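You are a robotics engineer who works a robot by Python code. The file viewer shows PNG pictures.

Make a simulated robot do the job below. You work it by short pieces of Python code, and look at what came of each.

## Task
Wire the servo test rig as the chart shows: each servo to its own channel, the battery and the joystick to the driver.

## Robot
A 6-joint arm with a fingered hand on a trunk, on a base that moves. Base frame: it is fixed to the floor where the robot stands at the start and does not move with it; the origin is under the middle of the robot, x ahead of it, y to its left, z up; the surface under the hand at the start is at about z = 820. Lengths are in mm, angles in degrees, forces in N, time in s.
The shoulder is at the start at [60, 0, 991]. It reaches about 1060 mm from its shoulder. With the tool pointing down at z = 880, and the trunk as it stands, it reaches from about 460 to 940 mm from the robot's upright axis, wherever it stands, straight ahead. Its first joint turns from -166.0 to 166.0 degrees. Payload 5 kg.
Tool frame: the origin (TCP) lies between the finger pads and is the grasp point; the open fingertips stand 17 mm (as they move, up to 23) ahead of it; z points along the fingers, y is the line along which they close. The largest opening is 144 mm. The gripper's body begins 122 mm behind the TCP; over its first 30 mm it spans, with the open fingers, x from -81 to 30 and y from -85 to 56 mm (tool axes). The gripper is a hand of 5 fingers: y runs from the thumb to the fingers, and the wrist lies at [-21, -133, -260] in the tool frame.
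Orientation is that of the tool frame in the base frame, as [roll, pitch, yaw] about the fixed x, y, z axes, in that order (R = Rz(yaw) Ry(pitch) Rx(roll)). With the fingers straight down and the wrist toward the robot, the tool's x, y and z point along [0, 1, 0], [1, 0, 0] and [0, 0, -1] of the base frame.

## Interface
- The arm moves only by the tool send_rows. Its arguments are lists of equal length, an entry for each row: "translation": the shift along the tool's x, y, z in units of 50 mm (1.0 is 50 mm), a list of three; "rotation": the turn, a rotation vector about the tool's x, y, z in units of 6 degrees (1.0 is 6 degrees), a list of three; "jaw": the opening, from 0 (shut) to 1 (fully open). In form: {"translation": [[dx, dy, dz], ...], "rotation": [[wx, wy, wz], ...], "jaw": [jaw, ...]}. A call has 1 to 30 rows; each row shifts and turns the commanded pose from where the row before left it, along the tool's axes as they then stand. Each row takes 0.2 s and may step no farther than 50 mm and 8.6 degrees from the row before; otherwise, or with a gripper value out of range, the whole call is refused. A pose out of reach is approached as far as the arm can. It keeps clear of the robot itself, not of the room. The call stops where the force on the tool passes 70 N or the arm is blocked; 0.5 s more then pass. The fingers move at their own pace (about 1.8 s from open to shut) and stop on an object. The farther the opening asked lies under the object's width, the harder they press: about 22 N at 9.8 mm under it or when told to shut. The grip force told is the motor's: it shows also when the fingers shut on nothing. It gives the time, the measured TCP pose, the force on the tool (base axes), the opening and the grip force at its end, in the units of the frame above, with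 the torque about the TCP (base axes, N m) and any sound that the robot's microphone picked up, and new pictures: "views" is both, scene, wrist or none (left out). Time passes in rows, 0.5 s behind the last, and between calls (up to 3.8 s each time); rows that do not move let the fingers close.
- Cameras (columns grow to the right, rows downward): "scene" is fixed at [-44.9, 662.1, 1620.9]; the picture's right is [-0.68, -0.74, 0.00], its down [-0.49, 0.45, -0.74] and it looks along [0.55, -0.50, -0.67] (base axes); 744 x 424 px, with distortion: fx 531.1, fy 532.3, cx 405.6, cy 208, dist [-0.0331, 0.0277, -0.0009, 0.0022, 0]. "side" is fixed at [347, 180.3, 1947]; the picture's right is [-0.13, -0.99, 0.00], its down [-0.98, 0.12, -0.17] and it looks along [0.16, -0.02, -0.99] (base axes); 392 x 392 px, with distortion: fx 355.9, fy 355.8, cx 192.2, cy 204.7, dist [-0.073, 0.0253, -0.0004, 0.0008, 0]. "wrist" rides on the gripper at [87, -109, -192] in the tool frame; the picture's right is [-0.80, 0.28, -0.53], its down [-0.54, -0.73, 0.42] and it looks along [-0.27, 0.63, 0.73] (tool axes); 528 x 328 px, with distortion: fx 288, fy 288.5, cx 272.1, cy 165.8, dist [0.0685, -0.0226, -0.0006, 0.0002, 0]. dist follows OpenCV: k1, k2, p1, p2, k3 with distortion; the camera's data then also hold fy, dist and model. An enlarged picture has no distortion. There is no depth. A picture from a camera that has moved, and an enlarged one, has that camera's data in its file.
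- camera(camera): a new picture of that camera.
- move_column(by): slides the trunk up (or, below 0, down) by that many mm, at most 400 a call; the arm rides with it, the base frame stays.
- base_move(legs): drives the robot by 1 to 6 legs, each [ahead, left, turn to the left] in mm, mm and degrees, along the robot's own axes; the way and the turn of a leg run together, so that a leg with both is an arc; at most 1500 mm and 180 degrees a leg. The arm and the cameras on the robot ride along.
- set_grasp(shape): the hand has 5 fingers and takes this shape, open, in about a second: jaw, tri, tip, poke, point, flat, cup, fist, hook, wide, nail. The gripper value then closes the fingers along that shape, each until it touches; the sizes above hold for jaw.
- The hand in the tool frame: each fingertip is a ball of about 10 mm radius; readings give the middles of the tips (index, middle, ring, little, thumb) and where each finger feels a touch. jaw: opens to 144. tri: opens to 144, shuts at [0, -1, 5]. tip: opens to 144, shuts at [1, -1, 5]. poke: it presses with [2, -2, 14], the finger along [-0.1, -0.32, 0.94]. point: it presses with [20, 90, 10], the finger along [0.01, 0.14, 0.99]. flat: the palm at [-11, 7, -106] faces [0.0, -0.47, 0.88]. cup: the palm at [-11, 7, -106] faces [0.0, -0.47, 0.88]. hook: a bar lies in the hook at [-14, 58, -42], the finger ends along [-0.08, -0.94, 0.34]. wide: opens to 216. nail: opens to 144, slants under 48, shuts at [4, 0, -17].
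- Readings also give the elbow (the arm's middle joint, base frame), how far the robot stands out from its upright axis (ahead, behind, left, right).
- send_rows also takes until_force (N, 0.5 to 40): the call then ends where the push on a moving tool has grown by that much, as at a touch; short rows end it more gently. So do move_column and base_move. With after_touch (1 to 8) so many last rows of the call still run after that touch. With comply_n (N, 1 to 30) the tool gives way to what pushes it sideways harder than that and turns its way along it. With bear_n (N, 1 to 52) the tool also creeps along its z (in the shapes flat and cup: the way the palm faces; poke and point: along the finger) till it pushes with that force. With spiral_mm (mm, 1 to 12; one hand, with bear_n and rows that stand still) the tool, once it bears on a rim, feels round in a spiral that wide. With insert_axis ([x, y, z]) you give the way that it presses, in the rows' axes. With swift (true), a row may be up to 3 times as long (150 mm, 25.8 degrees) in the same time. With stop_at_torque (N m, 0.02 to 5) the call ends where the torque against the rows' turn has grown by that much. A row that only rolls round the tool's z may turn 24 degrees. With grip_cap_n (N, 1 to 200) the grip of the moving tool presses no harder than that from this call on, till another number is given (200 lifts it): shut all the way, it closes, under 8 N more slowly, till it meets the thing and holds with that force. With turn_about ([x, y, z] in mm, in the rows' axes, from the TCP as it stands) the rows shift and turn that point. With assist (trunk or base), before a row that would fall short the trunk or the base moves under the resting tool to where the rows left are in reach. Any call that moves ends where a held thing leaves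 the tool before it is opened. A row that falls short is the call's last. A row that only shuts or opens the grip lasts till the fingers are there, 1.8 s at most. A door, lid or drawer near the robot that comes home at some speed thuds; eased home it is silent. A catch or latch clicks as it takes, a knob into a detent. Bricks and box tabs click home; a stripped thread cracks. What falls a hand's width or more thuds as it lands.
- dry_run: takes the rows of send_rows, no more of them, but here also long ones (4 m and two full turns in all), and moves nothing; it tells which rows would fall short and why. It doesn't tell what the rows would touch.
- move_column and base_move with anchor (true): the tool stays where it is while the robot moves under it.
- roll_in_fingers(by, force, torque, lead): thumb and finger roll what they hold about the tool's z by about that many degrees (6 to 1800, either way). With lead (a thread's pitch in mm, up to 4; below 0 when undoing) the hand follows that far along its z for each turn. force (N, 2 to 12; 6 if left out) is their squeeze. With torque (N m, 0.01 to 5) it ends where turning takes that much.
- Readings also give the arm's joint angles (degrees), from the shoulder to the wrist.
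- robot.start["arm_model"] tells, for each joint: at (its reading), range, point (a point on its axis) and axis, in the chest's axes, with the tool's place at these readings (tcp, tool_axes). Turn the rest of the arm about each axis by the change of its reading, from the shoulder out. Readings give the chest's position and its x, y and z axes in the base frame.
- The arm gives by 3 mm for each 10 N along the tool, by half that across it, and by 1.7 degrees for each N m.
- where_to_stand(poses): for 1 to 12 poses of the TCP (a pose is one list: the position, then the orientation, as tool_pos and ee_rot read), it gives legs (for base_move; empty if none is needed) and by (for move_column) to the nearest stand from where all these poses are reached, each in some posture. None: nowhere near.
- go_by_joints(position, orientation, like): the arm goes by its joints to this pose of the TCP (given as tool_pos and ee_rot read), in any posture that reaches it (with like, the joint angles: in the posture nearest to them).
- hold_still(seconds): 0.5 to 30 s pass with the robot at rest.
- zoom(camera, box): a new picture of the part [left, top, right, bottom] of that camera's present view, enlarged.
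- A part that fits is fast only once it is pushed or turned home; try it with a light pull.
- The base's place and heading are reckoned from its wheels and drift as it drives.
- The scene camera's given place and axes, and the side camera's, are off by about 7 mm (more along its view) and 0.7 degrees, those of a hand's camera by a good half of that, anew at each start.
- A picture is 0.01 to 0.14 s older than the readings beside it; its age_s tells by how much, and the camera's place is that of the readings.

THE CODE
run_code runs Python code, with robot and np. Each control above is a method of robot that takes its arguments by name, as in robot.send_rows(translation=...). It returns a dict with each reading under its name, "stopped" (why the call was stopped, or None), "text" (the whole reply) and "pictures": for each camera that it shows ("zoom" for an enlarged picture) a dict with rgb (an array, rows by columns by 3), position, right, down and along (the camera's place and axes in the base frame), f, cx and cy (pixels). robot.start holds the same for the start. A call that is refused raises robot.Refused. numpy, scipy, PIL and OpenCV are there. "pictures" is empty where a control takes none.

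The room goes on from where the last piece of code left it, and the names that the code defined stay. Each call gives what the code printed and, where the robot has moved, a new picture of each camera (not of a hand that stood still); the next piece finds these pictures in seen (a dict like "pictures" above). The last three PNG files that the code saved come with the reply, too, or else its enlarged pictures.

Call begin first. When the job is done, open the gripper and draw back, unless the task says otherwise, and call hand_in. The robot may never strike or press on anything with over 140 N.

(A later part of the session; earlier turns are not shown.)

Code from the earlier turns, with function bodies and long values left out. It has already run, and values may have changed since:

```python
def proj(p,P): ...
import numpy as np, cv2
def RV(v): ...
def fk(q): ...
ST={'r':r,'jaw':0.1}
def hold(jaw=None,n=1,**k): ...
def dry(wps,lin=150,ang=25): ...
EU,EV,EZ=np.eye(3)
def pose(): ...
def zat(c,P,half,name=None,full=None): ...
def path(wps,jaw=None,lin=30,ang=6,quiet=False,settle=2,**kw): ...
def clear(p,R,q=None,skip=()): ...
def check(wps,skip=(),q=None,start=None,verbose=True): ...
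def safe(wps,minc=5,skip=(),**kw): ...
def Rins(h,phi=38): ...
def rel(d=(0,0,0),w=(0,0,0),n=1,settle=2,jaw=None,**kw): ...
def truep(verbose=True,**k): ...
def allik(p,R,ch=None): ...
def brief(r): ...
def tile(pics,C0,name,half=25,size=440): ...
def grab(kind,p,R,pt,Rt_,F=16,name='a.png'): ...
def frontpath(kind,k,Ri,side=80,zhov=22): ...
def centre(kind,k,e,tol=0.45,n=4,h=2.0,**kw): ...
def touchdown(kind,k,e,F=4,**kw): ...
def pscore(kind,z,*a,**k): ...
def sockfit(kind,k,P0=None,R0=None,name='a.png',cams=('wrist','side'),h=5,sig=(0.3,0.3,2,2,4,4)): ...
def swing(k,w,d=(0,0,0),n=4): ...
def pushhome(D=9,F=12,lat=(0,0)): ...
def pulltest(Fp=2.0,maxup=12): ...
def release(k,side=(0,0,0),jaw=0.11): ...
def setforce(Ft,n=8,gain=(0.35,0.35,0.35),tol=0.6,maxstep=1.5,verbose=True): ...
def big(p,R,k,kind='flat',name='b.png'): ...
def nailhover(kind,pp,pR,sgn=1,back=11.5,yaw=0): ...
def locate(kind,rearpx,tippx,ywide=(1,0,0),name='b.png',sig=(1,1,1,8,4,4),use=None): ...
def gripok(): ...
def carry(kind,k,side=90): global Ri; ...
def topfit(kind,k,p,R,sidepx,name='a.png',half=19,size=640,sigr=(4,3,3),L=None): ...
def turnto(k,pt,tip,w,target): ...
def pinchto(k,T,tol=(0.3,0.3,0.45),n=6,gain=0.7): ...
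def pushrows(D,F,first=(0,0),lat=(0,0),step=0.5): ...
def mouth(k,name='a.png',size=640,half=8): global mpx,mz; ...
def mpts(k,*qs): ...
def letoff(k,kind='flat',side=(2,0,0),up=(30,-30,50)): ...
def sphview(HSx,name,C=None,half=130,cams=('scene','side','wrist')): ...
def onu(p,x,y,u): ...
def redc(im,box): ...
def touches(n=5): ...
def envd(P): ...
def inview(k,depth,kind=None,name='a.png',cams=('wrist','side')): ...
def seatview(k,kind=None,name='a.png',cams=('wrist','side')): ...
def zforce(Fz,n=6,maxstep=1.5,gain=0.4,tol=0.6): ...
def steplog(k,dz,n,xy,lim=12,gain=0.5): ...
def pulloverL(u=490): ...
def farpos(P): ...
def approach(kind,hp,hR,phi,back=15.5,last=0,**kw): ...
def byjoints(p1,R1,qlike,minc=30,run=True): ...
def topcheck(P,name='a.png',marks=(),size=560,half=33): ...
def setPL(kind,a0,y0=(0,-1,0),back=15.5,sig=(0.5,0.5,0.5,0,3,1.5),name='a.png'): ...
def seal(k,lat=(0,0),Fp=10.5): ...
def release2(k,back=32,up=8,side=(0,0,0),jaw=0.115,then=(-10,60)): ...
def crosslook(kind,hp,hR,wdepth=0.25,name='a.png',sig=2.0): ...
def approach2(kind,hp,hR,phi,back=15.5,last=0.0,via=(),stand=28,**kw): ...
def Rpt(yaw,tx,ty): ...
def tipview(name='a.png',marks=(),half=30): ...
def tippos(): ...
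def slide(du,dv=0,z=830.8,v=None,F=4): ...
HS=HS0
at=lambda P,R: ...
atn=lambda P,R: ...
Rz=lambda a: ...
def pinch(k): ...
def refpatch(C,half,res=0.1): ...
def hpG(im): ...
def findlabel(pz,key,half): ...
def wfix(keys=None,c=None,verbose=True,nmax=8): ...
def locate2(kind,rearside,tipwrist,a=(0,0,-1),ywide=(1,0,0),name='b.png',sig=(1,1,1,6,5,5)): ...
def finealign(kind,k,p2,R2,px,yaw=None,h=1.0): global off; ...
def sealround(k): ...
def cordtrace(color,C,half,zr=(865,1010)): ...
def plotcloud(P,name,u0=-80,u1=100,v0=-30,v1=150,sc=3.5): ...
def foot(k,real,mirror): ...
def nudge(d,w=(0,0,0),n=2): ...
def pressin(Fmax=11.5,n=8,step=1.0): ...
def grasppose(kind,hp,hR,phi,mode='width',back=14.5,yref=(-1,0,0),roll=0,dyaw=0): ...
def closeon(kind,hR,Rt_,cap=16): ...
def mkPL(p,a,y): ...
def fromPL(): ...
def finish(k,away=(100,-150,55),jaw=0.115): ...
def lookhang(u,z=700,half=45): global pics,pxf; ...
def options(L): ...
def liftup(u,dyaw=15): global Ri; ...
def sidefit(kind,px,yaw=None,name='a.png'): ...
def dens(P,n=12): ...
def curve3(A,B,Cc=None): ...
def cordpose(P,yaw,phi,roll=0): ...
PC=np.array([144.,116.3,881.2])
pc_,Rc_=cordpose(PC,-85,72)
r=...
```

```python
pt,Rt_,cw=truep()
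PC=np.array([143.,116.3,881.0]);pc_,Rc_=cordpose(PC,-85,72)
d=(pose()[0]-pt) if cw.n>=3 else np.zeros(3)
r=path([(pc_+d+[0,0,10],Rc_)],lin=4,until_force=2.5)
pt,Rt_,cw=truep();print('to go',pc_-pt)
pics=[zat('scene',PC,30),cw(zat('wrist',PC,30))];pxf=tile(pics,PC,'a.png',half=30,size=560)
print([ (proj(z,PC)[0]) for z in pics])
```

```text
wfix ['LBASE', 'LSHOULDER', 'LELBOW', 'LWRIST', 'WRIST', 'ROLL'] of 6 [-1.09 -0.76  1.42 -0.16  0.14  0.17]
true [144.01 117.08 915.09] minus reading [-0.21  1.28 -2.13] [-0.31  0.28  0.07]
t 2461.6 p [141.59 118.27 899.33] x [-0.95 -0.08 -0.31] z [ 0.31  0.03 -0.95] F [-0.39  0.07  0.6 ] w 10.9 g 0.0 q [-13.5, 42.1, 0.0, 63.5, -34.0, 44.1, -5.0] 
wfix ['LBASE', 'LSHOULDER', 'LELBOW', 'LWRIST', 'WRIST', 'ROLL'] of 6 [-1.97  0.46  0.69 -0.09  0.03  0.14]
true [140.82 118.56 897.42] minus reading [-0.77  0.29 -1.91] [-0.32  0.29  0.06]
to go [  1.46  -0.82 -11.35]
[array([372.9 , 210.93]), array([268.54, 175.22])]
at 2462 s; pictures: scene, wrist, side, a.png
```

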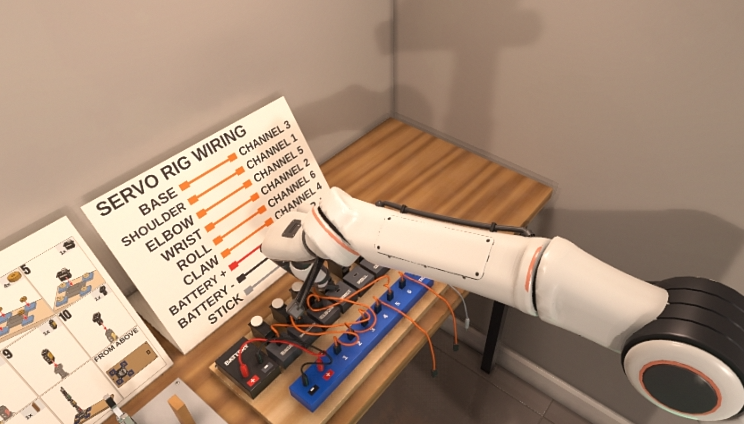

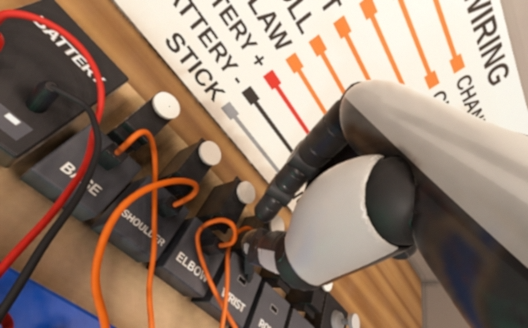

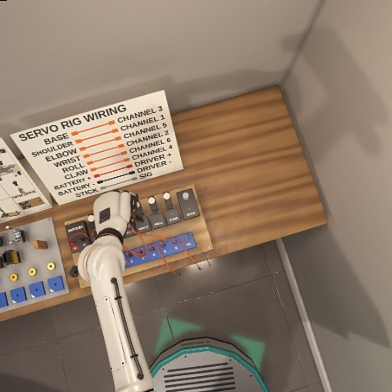

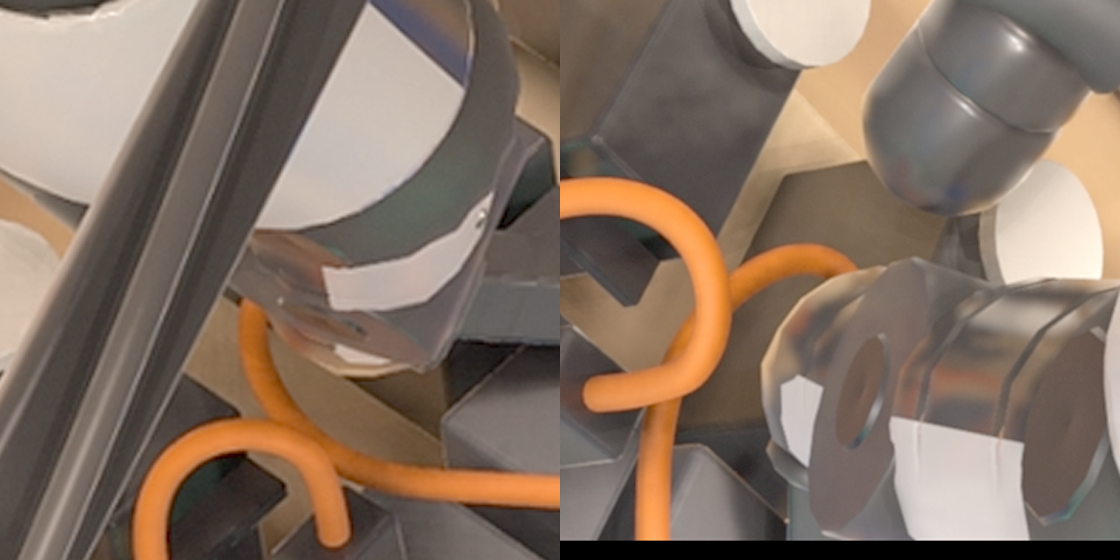

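```python
r=rel(pc_-pt+[0,0.5,-0.7],n=8,settle=0,until_force=2.5);brief(r)
pt,Rt_,cw=truep();print('to go',pc_-pt)
pics=[zat('scene',PC,30),cw(zat('wrist',PC,30))];pxf=tile(pics,PC,'a.png',half=30,size=560)
if not r['stopped']:
    r=hold(0.0,n=4,grip_cap_n=6);brief(r)
    pics=[zat('scene',PC,30),cw(zat('wrist',PC,30))];pxf=tile(pics,PC,'b.png',half=30,size=560)
```

```text
z 885.5 p [143.16 120.34] F [ 0.77 -0.23  0.9 ] w 9.7 g 0.1 touch [[10.5, 21.2, 1.5], None, None, None, None] | None | []
wfix ['LBASE', 'LSHOULDER', 'LELBOW', 'LWRIST', 'WRIST', 'ROLL'] of 6 [-0.73  0.12  1.07 -0.15  0.02  0.2 ]
true [143.1  118.84 884.02] minus reading [-0.06 -1.49 -1.51] [-0.46  0.28  0.05]
to go [-0.83 -1.1   2.05]
z 885.9 p [142.75 120.31] F [-0.46 -0.94 -0.4 ] w 0.1 g 6.6 touch None | None | ['mean force: [-0.2, -0.19, 0.05]']
at 2465 s; pictures: scene, wrist, side, a.png, b.png
```

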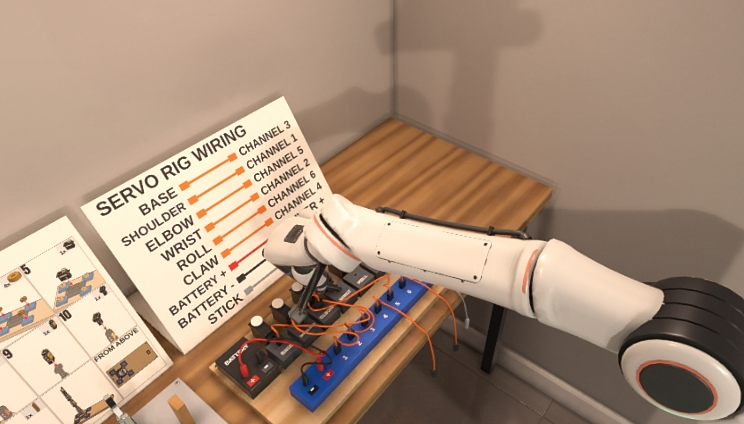

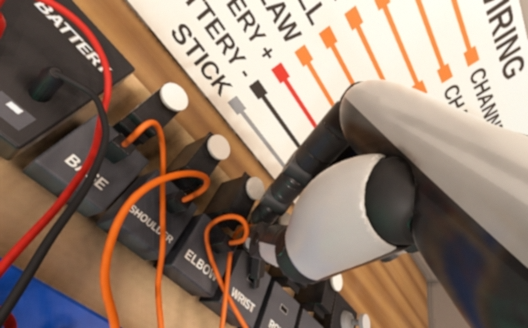

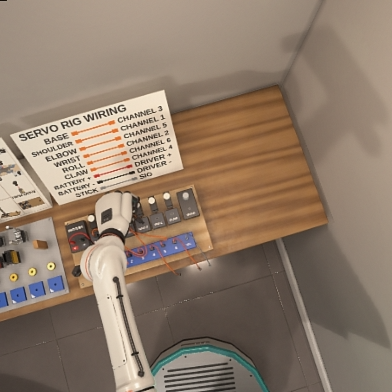

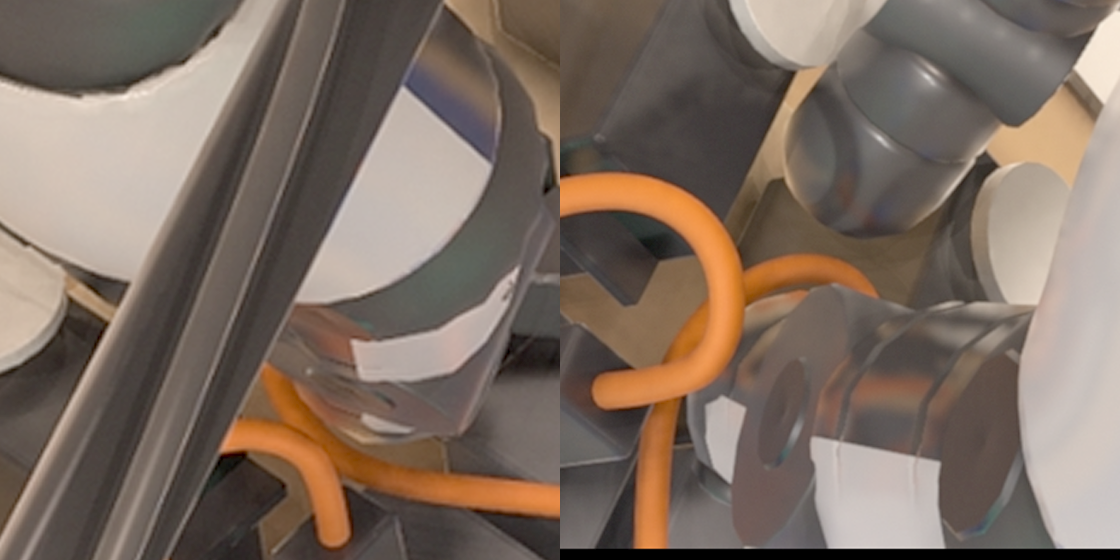

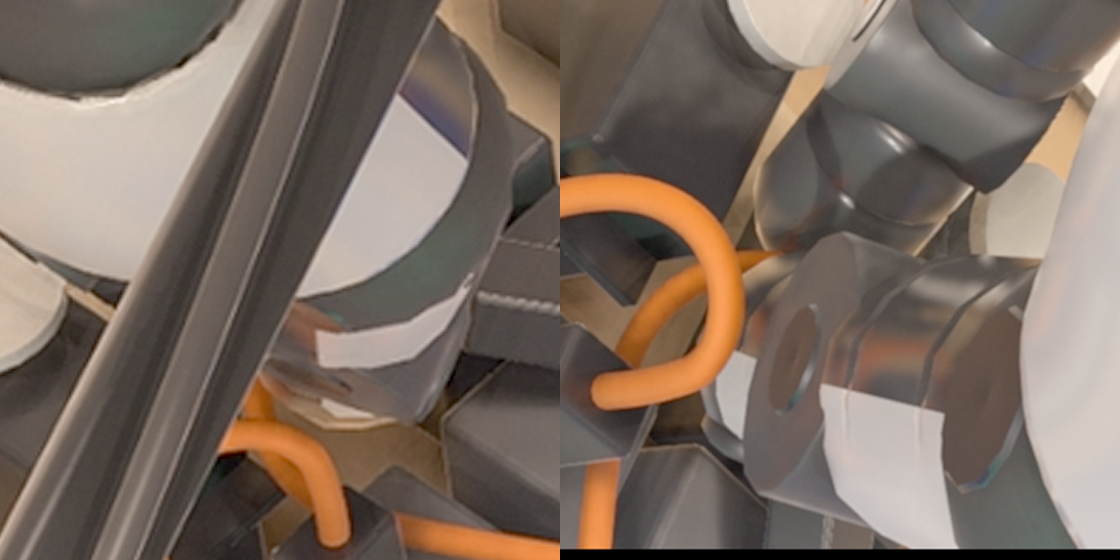

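```python
r=hold(0.0,n=2,grip_cap_n=12);brief(r)
r=rel([2,-3,25],n=10,settle=0,until_force=3);brief(r)
C=PC+[5,-10,15];pics=[zat(c,C,45) for c in('scene','side','wrist')];pxf=tile(pics,C,'a.png',half=45,size=560)
```

```text
z 885.9 p [142.75 120.31] F [-0.17 -0.38 -0.5 ] w 0.1 g 5.9 touch None | None | ['mean force: [0.0, 0.08, -0.14]']
z 911.3 p [144.1  115.71] F [ 0.3  -0.05 -0.3 ] w 0.1 g 11.3 touch None | None | []
at 2470 s; pictures: scene, wrist, side, a.png
```

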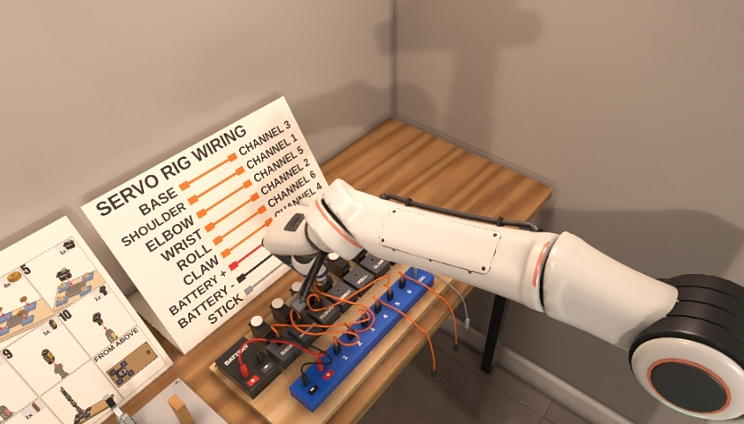

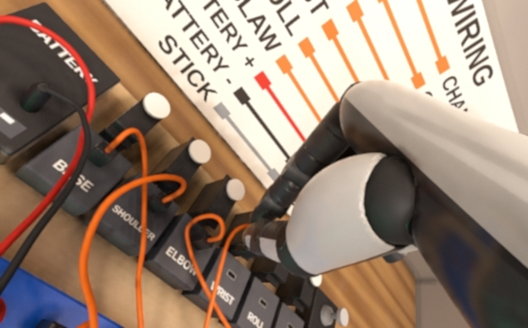

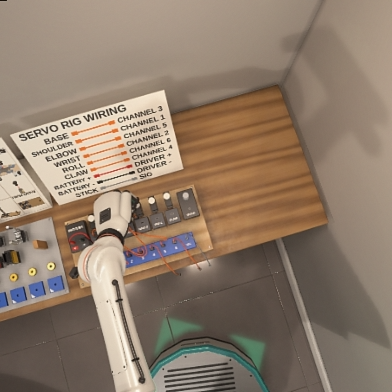

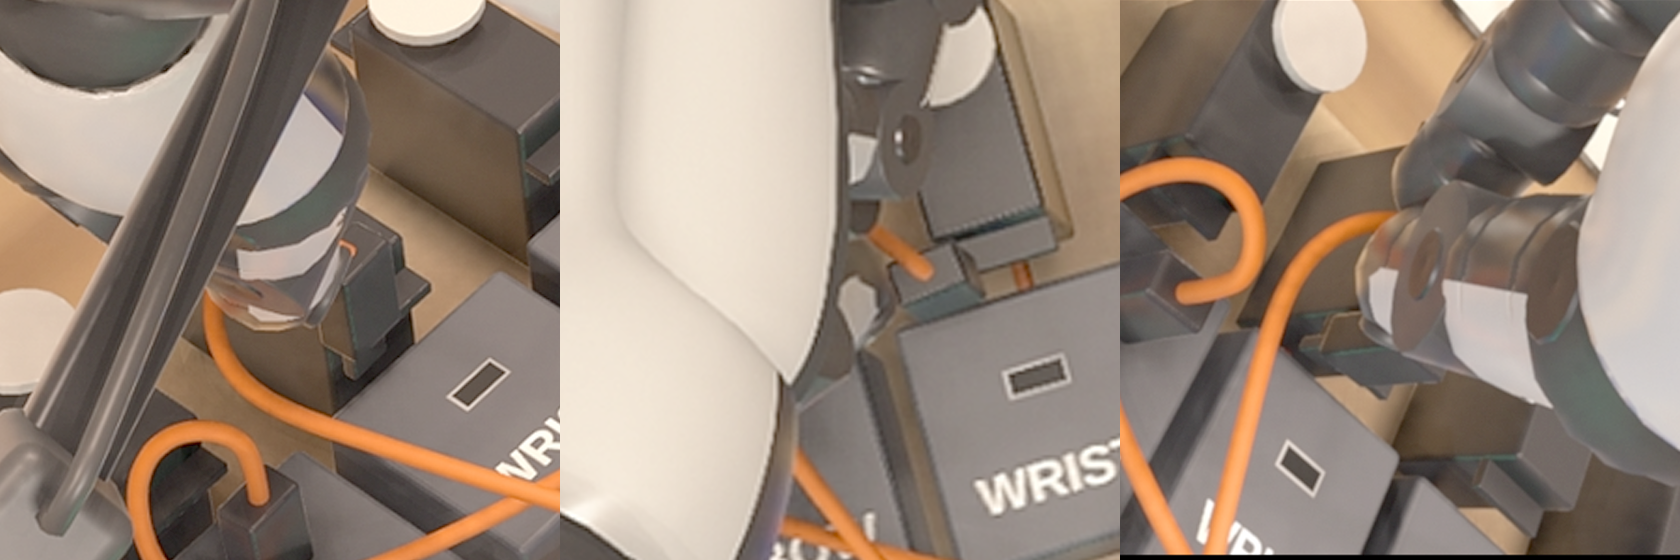

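```python
p,R=pose()
for roll,yaw in [(20,-85),(30,-100),(25,-110)]:
    Re=RV([roll,0,0])@cordpose(PC,yaw,75)[1]
    wps=[(np.array([155,105,985.]),R),(np.array([205,55,990.]),R),(np.array([220,-25,985.]),R),(np.array([185,-115,930.]),R),(np.array([150,-140,840.]),Re),(np.array([138,-128,765.]),Re)]
    check(wps);print(dry(wps).split('\n')[0])
```

```text
check: worst (11.2, 'table', 'h15', [138.0, -128.0, 765.0]) maxjstep 48.5 ikerr 2.3 qend [ -16.   17.    0.  138. -164.   41.  138.] min|J6| 13.0
every row is in reach
check: worst (14.6, 'table', 'h2', [138.0, -128.0, 765.0]) maxjstep 36.0 ikerr 0.0 qend [ -22.   22.    0.  140. -158.   61.  143.] min|J6| 18.0
every row is in reach
check: worst (11.7, 'table', 'h4', [138.0, -128.0, 765.0]) maxjstep 27.2 ikerr 0.0 qend [ -24.   20.    0.  135. -137.   51.  137.] min|J6| 22.0
every row is in reach
at 2470 s; pictures: scene, wrist, side
```

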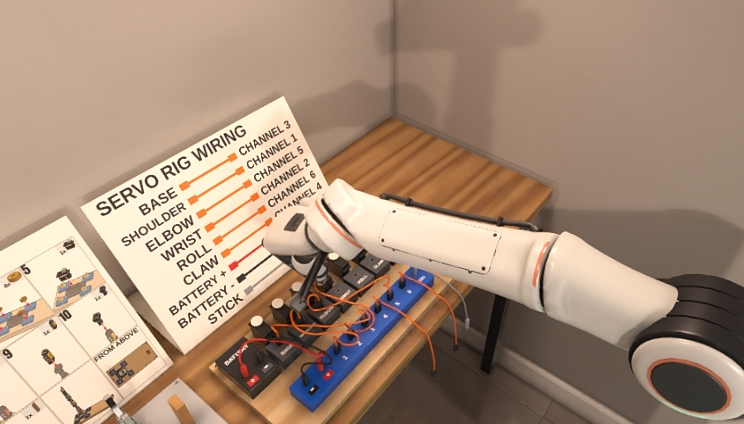

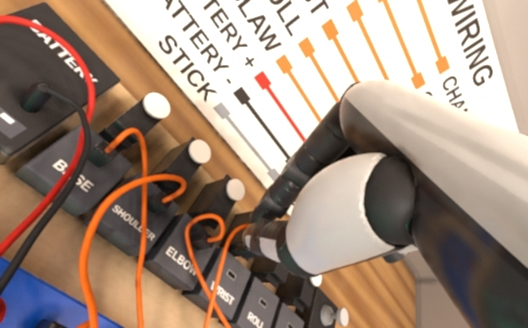

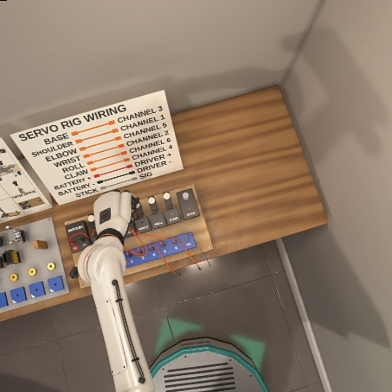

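```python
p,R=pose();R2_=cordpose(PC,-100,68)[1]
r=safe([(np.array([152,108,985.]),R),(np.array([200,58,992.]),R),(np.array([212,-25,988.]),R2_),(np.array([180,-110,945.]),R2_)],lin=10,ang=3,until_force=3)
zat('scene',[150,-30,890],150,'a.png');zat('side',[150,-30,890],150,'b.png')
for roll,yaw,phi in [(10,-100,60),(15,-110,60),(20,-100,55),(25,-95,50),(15,-120,65)]:
    Re=RV([roll,0,0])@cordpose(PC,yaw,phi)[1]
    check([(np.array([150,-140,840.]),Re),(np.array([138,-130,765.]),Re)])
```

```text
check: worst (41.6, 'servos', 'h0', [147.0, 113.0, 936.0]) maxjstep 7.8 ikerr 0.0 qend [-17.   7.   0. 109. -58.  47.  27.] min|J6| 47.0
t 2483.8 p [ 180.81 -110.18  944.53] x [-0.91  0.16 -0.37] z [ 0.37 -0.07 -0.93] F [0.51 0.62 0.  ] w 0.1 g 11.9 q [-16.6, 6.8, 0.0, 108.9, -57.1, 47.0, 25.9] 
check: worst (-2.6, 'table', 'h4', [138.0, -130.0, 765.0]) maxjstep 10.4 ikerr 0.0 qend [ -28.   23.    0.  124. -108.   49.   90.] min|J6| 44.0
check: worst (-1.7, 'table', 'h4', [138.0, -130.0, 765.0]) maxjstep 13.0 ikerr 0.0 qend [ -30.   25.    0.  122. -105.   57.   95.] min|J6| 46.0
check: worst (4.3, 'table', 'h4', [138.0, -130.0, 765.0]) maxjstep 15.2 ikerr 0.0 qend [ -32.   27.    0.  127. -122.   63.  101.] min|J6| 45.0
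check: worst (9.3, 'table', 'h4', [138.0, -130.0, 765.0]) maxjstep 17.7 ikerr 0.0 qend [ -34.   30.    0.  129. -131.   73.  103.] min|J6| 45.0
check: worst (-1.1, 'table', 'h4', [138.0, -130.0, 765.0]) maxjstep 13.7 ikerr 0.0 qend [-28.  25.   0. 120. -97.  56.  98.] min|J6| 47.0
at 2484 s; pictures: scene, wrist, side, a.png, b.png
```

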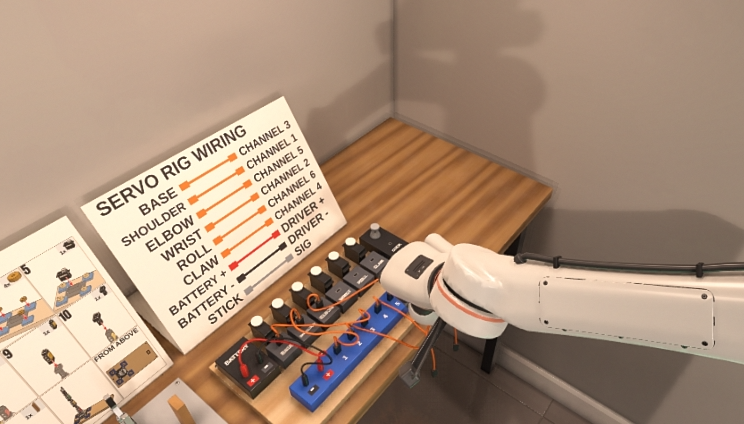

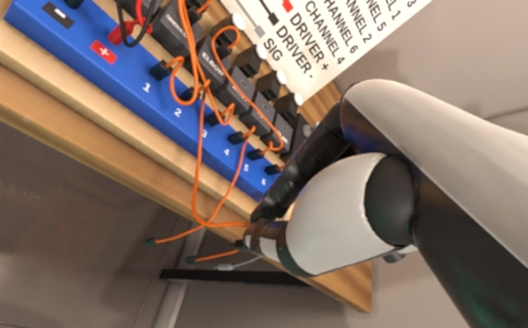

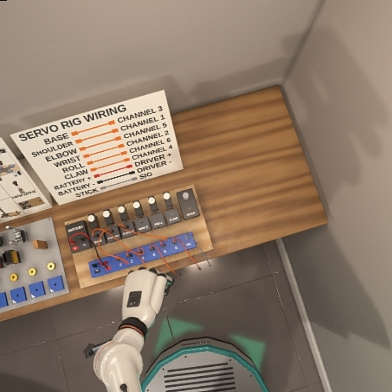

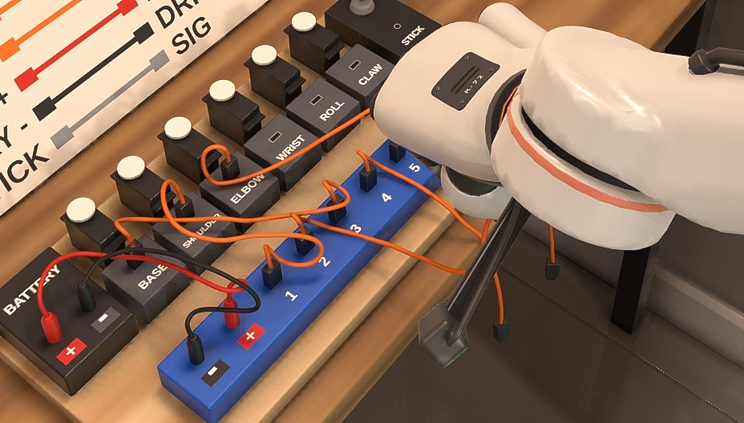

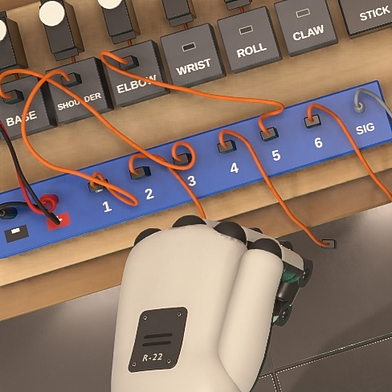

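```python
Re=RV([25,0,0])@cordpose(PC,-100,55)[1]
r=safe([(np.array([150,-142,845.]),Re),(np.array([135,-136,768.]),Re)],lin=8,ang=3,until_force=3,minc=8)
zat('scene',[130,-80,810],130,'a.png');zat('wrist',pose()[0],90,'b.png')
```

```text
check: worst (14.6, 'table', 'h4', [135.0, -136.0, 768.0]) maxjstep 17.5 ikerr 0.0 qend [ -33.   27.    0.  130. -128.   68.  108.] min|J6| 44.0
t 2491.9 p [ 133.83 -134.02  768.13] x [-0.81  0.37 -0.45] z [ 0.56  0.26 -0.79] F [ 0.33 -0.46  0.8 ] w 0.1 g 12.2 q [-33.1, 27.0, 0.0, 129.5, -127.5, 68.2, 107.9]
at 2492 s; pictures: scene, wrist, side, a.png, b.png
```

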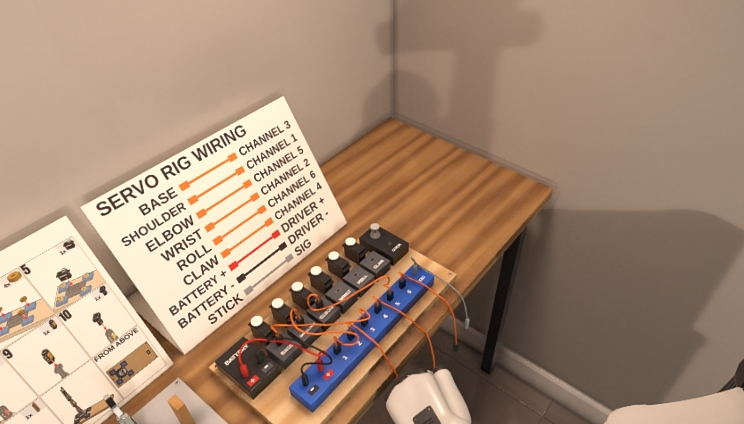

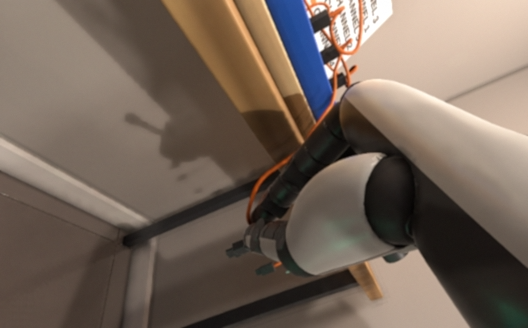

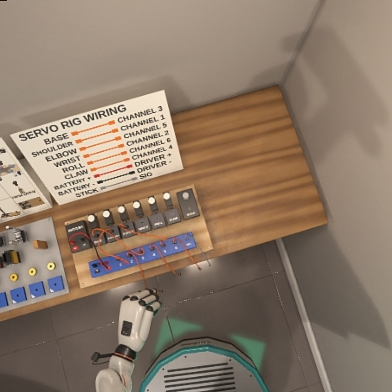

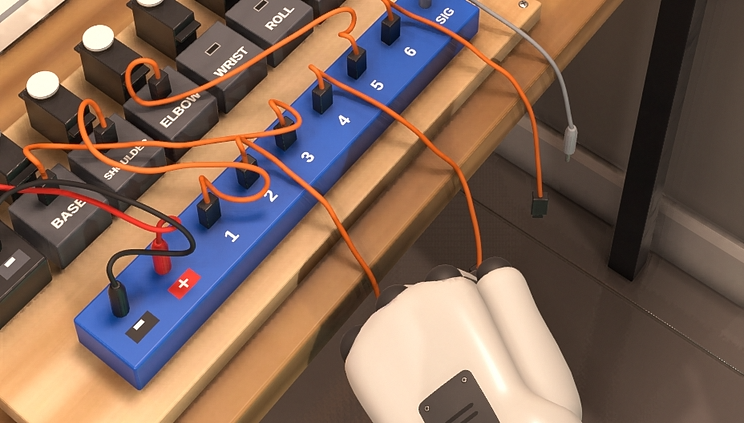

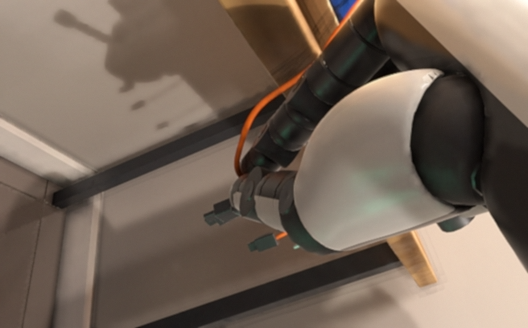

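```python
r=hold(0.12,n=5,grip_cap_n=200);brief(r)
zat('wrist',pose()[0],90,'b.png')
p,R=pose();r=rel(-25*R[:,2]+[0,-30,0],n=8,settle=0,until_force=3);brief(r)
r=rel([0,-60,20],n=6,settle=0,until_force=3);brief(r)
hold(n=5)
zat('scene',[130,-80,790],130,'a.png');zat('wrist',[135,-100,730],90,'c.png')
```

```text
z 768.4 p [ 133.91 -134.13] F [-0.16  0.23  0.6 ] w 16.7 g 0.0 touch None | None | ['mean force: [0.03, 0.07, 0.08]']
z 787.8 p [ 119.93 -170.91] F [ 0.19  1.08 -0.8 ] w 16.7 g 0.0 touch None | None | []
z 807.9 p [ 118.62 -230.84] F [ 0.02  0.1  -0.5 ] w 16.7 g 0.0 touch None | None | []
at 2502 s; pictures: scene, wrist, side, b.png, a.png, c.png
```

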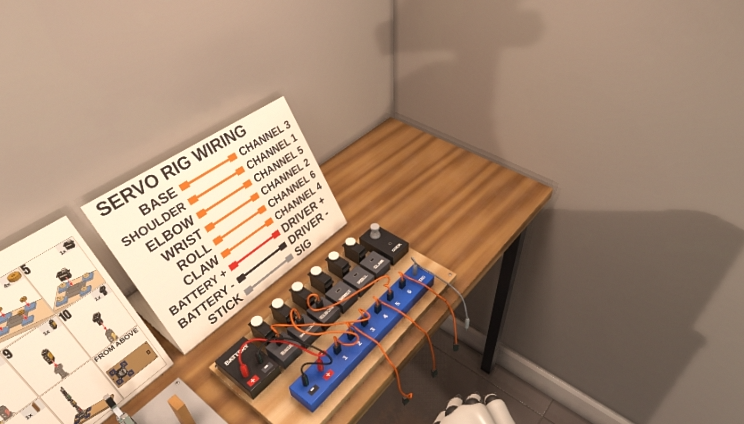

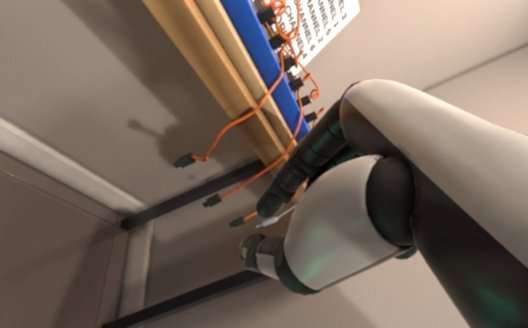

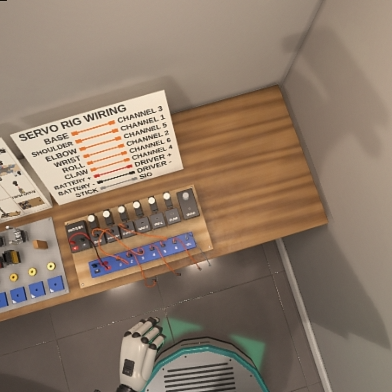

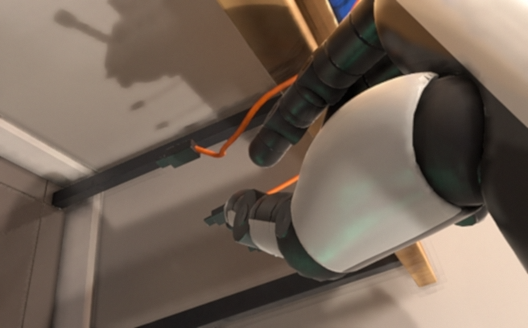

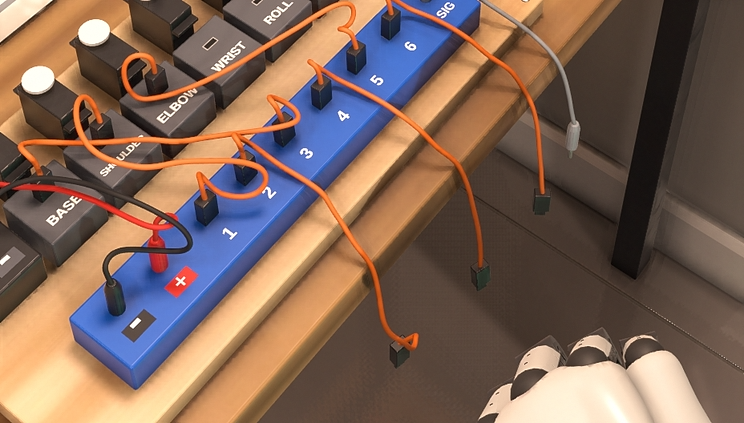

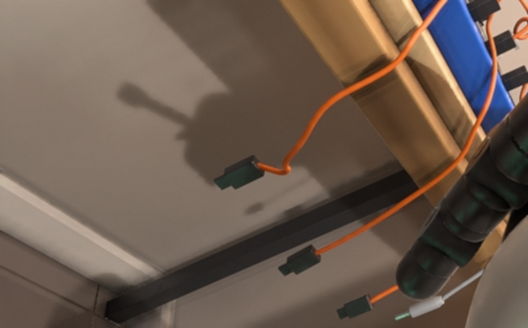

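```python
p,R=pose();r=safe([(np.array([130,-220,960.]),cordpose(PC,-85,65)[1])],lin=20,ang=5)
r=byjoints([170,-200,960],Rins([0,1,0],42),[16,0,0,120,-85,-75,30],minc=50)
if r is not None and not r['stopped']:
    lookhang(135,z=715)
```

```text
check: worst (113.9, 'table', 'h2', [120.0, -229.0, 830.0]) maxjstep 16.1 ikerr 0.0 qend [-24. -14.   0. 129. -57.  44.  20.] min|J6| 43.0
t 2504.0 p [ 133.61 -220.31  963.83] x [-0.9  -0.08 -0.43] z [ 0.42  0.04 -0.9 ] F [0.56 0.31 0.6 ] w 16.6 g 0.2 q [-24.5, -14.1, 0.0, 128.7, -57.0, 44.4, 19.8] 
q1 [ 18.  -8.   0. 132. -91. -71.  25.] err 0.0 worst (142.4, 'plug4', 'h0', np.float64(0.55))
t 2508.3 p [ 170.09 -199.15  960.63] x [ 0.   -0.67 -0.74] z [ 0.    0.74 -0.67] F [ 0.2  -0.03  1.2 ] w 16.6 g 0.0 q [18.1, -8.1, 0.0, 131.7, -91.5, -70.3, 24.7] 
check: worst (88.9, 'table', 'h8', [179.0, -183.0, 784.0]) maxjstep 5.0 ikerr 0.0 qend [ 18.  22.   0. 133. -73. -63. -14.] min|J6| 63.0
t 2511.7 p [ 182.   -181.7   757.93] x [ 0.   -0.67 -0.74] z [ 0.    0.74 -0.67] F [ 0.69 -0.12 -0.3 ] w 23.2 g 0.1 q [18.2, 21.5, 0.0, 133.7, -72.8, -63.1, -15.0]
at 2512 s; pictures: scene, wrist, side, b.png, a.png
```

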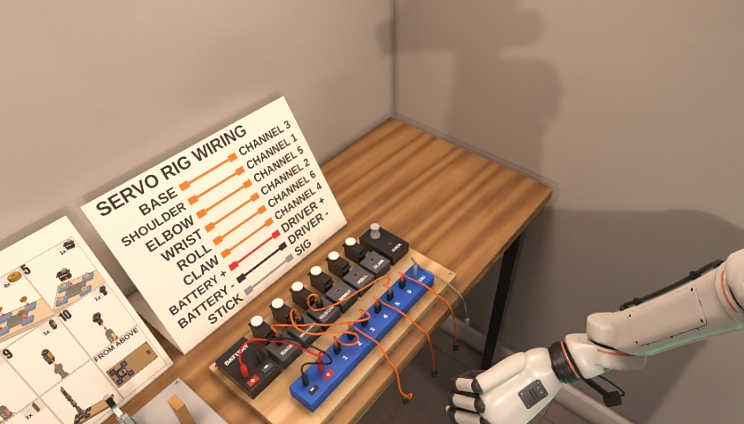

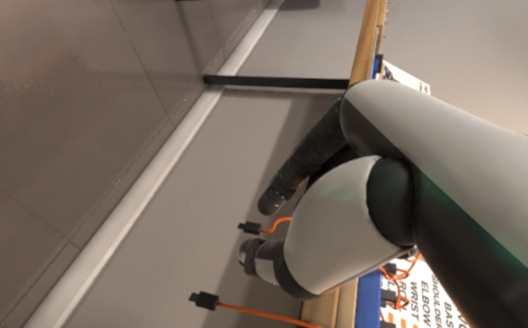

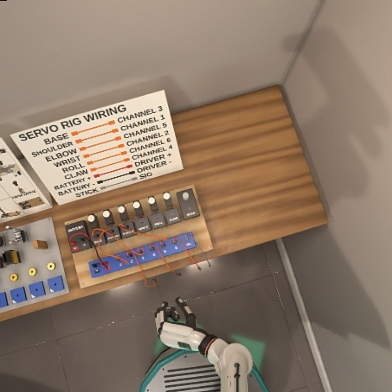

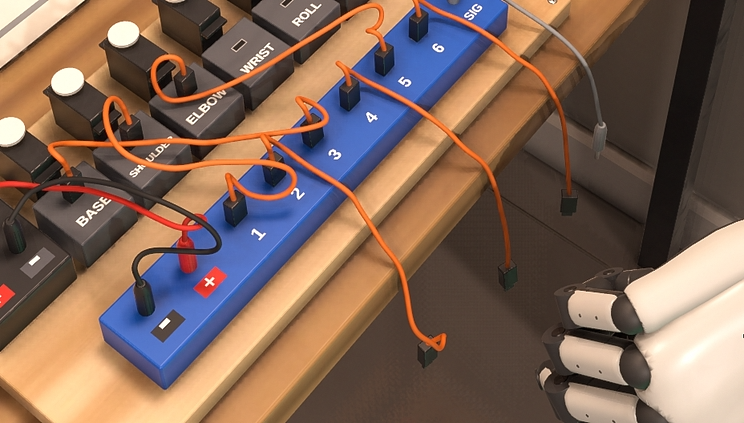

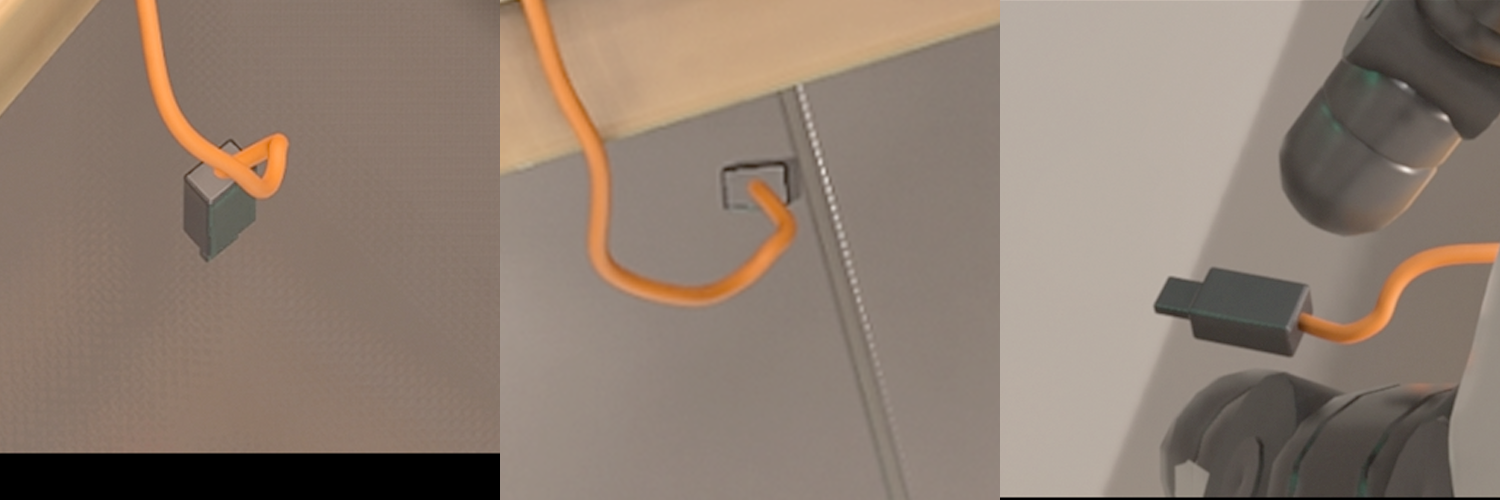

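```python
Sc=[(218,174),(245,158),(277,142),(280,160),(272,185),(260,190),(235,172),(200,150),(175,125),(160,90),(152,45),(148,5)]
Sd=[(755,187),(772,205),(790,227),(775,252),(745,278),(700,297),(655,292),(612,275),(598,245),(600,190),(590,140),(560,85),(538,20)]
Wr=[(1302,322),(1325,331),(1350,334),(1375,322),(1388,295),(1400,272),(1430,257),(1495,252)]
CP=curve3(Sd,Sc,Wr)
hp,hR=locate2('flat',(755,186),(1162,295),a=(0,0,-1),ywide=RV([0,0,-12])@EU,sig=(1,1,1,8,6,6))
print(hp,hR)
CPd=dens(CP,4)
for phi in (32,36,40):
    pg,Rg_=grasppose('flat',hp,hR,phi,back=15.5,roll=5)
    P=pg+HS[:,:3]@Rg_.T;D=np.linalg.norm(P[:,None]-CPd[None,2:],axis=2)-HS[:,3:4]-1.4;i,j=np.unravel_index(D.argmin(),D.shape);print(phi,D.min().round(1),i,CPd[j+2].round(),clear(pg,Rg_)[:1])
```

```text
(755, 187) [140.3 -94.5 725.9] 0.82
(772, 205) [142.7 -98.3 729.5] 0.66
(790, 227) [ 145.5 -102.7  735.7] 0.48
(775, 252) [ 142.3 -105.6  741.9] 0.49
(745, 278) [ 136.6 -108.8  744.2] 0.12
(700, 297) [ 129.2 -109.4  752.1] 1.0
(655, 292) [ 123.2 -106.1  761.2] 2.28
(612, 275) [ 119.4 -104.3  765.9] 8.74
(598, 245) [ 119.4 -101.1  763.2] 10.09
(600, 190) [122.2 -93.4 759. ] 9.51
(590, 140) [123.2 -85.7 757.8] 12.66
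(560, 85) [122.7 -79.3 756.3] 18.73
(538, 20) [123.9 -71.  756.4] 25.45
rear [140.7  -94.02 725.25] [0.57, 0.57]
plug [140.06 -94.18 703.54] d [-0.64 -0.16 -1.71] hand off [-0.87 -0.67 -1.33] score 0.37 axis [ 0.02 -0.   -1.  ] wide [ 0.97 -0.23  0.02]
[140.06 -94.18 703.54] [[ 0.02  0.97 -0.23]
 [-0.   -0.23 -0.97]
 [-1.    0.02 -0.  ]]
32 5.0 17 [ 129. -109.  752.] [(22.1, 'table', 'h21')]
36 3.3 17 [ 128. -109.  754.] [(17.5, 'table', 'h21')]
40 1.6 17 [ 128. -109.  754.] [(12.1, 'table', 'h26')]
at 2512 s; pictures: b.png
```

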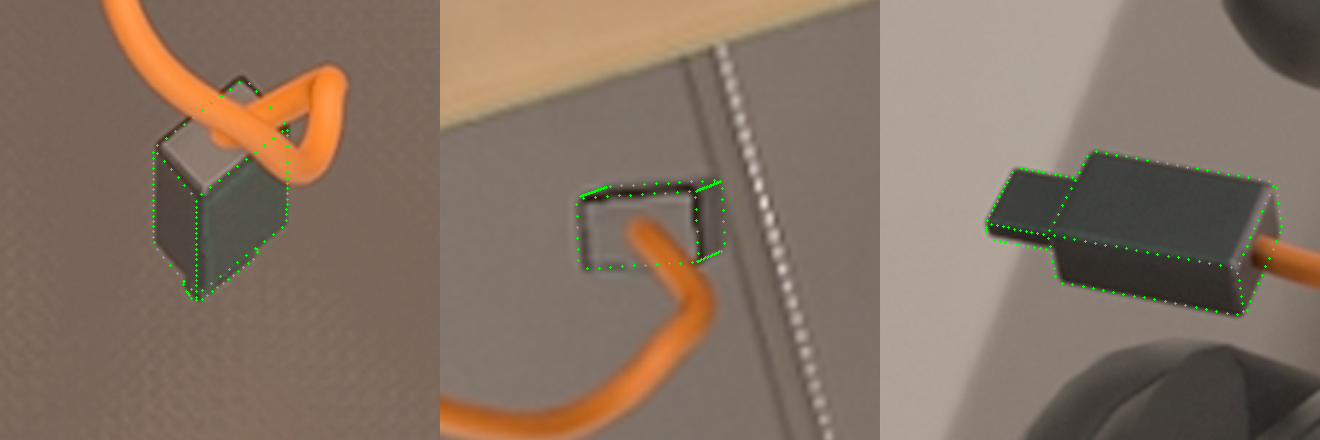

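```python
pt,Rt_=approach2('flat',hp,hR,37,stand=20,roll=5)
pg,Rg_=grasppose('flat',hp,hR,37,back=15.5,roll=5)
```

```text
grasp clearance [(16.3, 'table', 'h21'), (45.3, 'board', 'h26')]
check: worst (30.9, 'table', 'h21', [135.0, -113.0, 735.0]) maxjstep 12.5 ikerr 0.0 qend [  5.  30.   0. 133. -37. -62. -30.] min|J6| 61.0
t 2513.9 p [ 132.31 -111.44  737.23] x [-0.19 -0.58 -0.79] z [ 0.13  0.79 -0.6 ] F [ 0.46 -0.28 -0.3 ] w 23.2 g 0.1 q [4.9, 29.0, 0.0, 133.2, -38.5, -61.7, -29.2] 
plug [139.59 -90.87 704.74] d [-0.47  3.31  1.2 ] hand off [0. 0. 0.] score 0.53 axis [ 0.01 -0.01 -1.  ] wide [ 0.97 -0.24  0.01]
   to go [ 0.34 -4.65  8.22]
plug [140.45 -91.55 704.53] d [0.39 2.63 0.99] hand off [0. 0. 0.] score 0.49 axis [ 0.01 -0.   -1.  ] wide [ 0.97 -0.24  0.01]
   to go [-0.52 -0.34 11.33]
plug [140.14 -92.54 706.07] d [0.08 1.64 2.53] hand off [0. 0. 0.] score 0.52 axis [ 0.01 -0.01 -1.  ] wide [ 0.97 -0.24  0.01]
   to go [-1.01  1.02 -0.64]
plug [139.87 -92.33 705.61] d [-0.19  1.85  2.07] hand off [0. 0. 0.] score 0.52 axis [ 0. -0. -1.] wide [ 0.97 -0.24  0.01]
== residual [-0.06 -0.48  0.2 ] [-0.31 -0.17  0.15]
target in tool (reading) [ 2.53 -1.13  6.48]
at 2516 s; pictures: scene, wrist, side, c.png, a.png
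```

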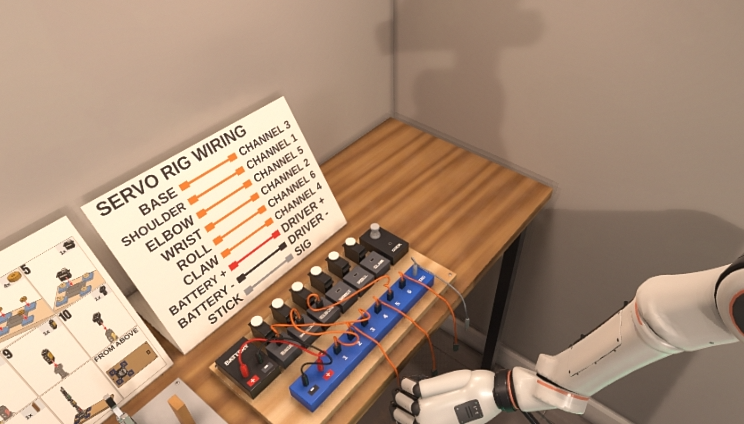

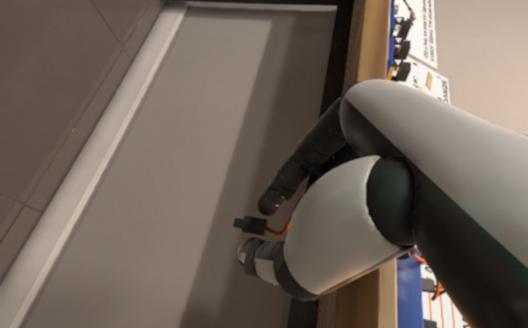

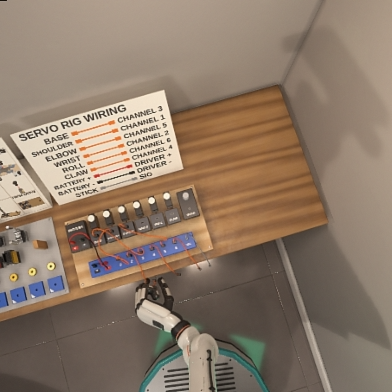

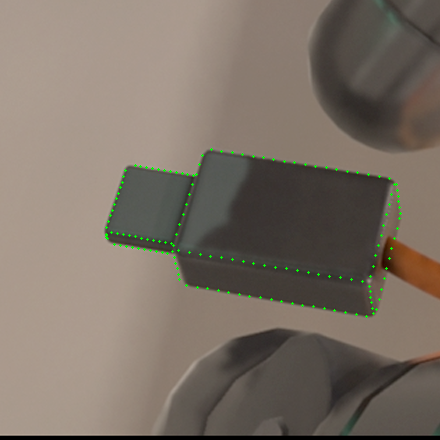

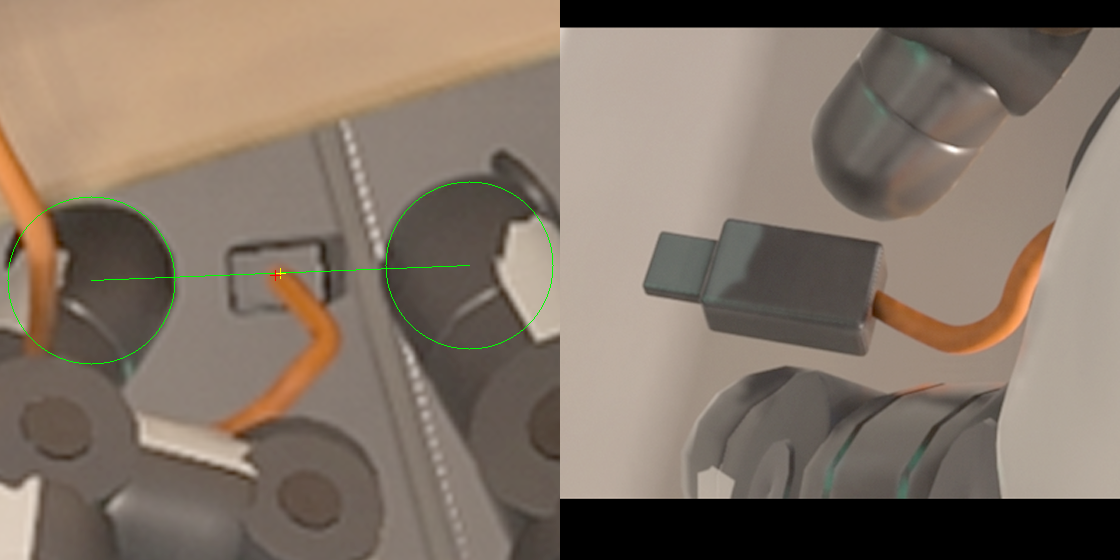

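```python
rel([0.2,0.7,0],n=2)
pt,Rt_=crosslook('flat',hp,hR,name='c.png');e=Rt_.T@(pg+Rg_@np.array([0,-1.2,0])-pt);print(e,Rt_@e);topcheck(hp-15.5*hR[:,0],marks=[hp-20*hR[:,0]],name='b.png')
```

```text
plug [140.78 -92.   705.3 ] d [0.72 2.18 1.76] hand off [0. 0. 0.] score 0.53 axis [ 0.01 -0.01 -1.  ] wide [ 0.97 -0.23  0.01]
[ 0.37 -1.   -1.1 ] [ 0.74 -1.31  0.3 ]
target in tool (reading) [3.84 0.62 3.44]
at 2517 s; pictures: scene, wrist, side, c.png, b.png
```

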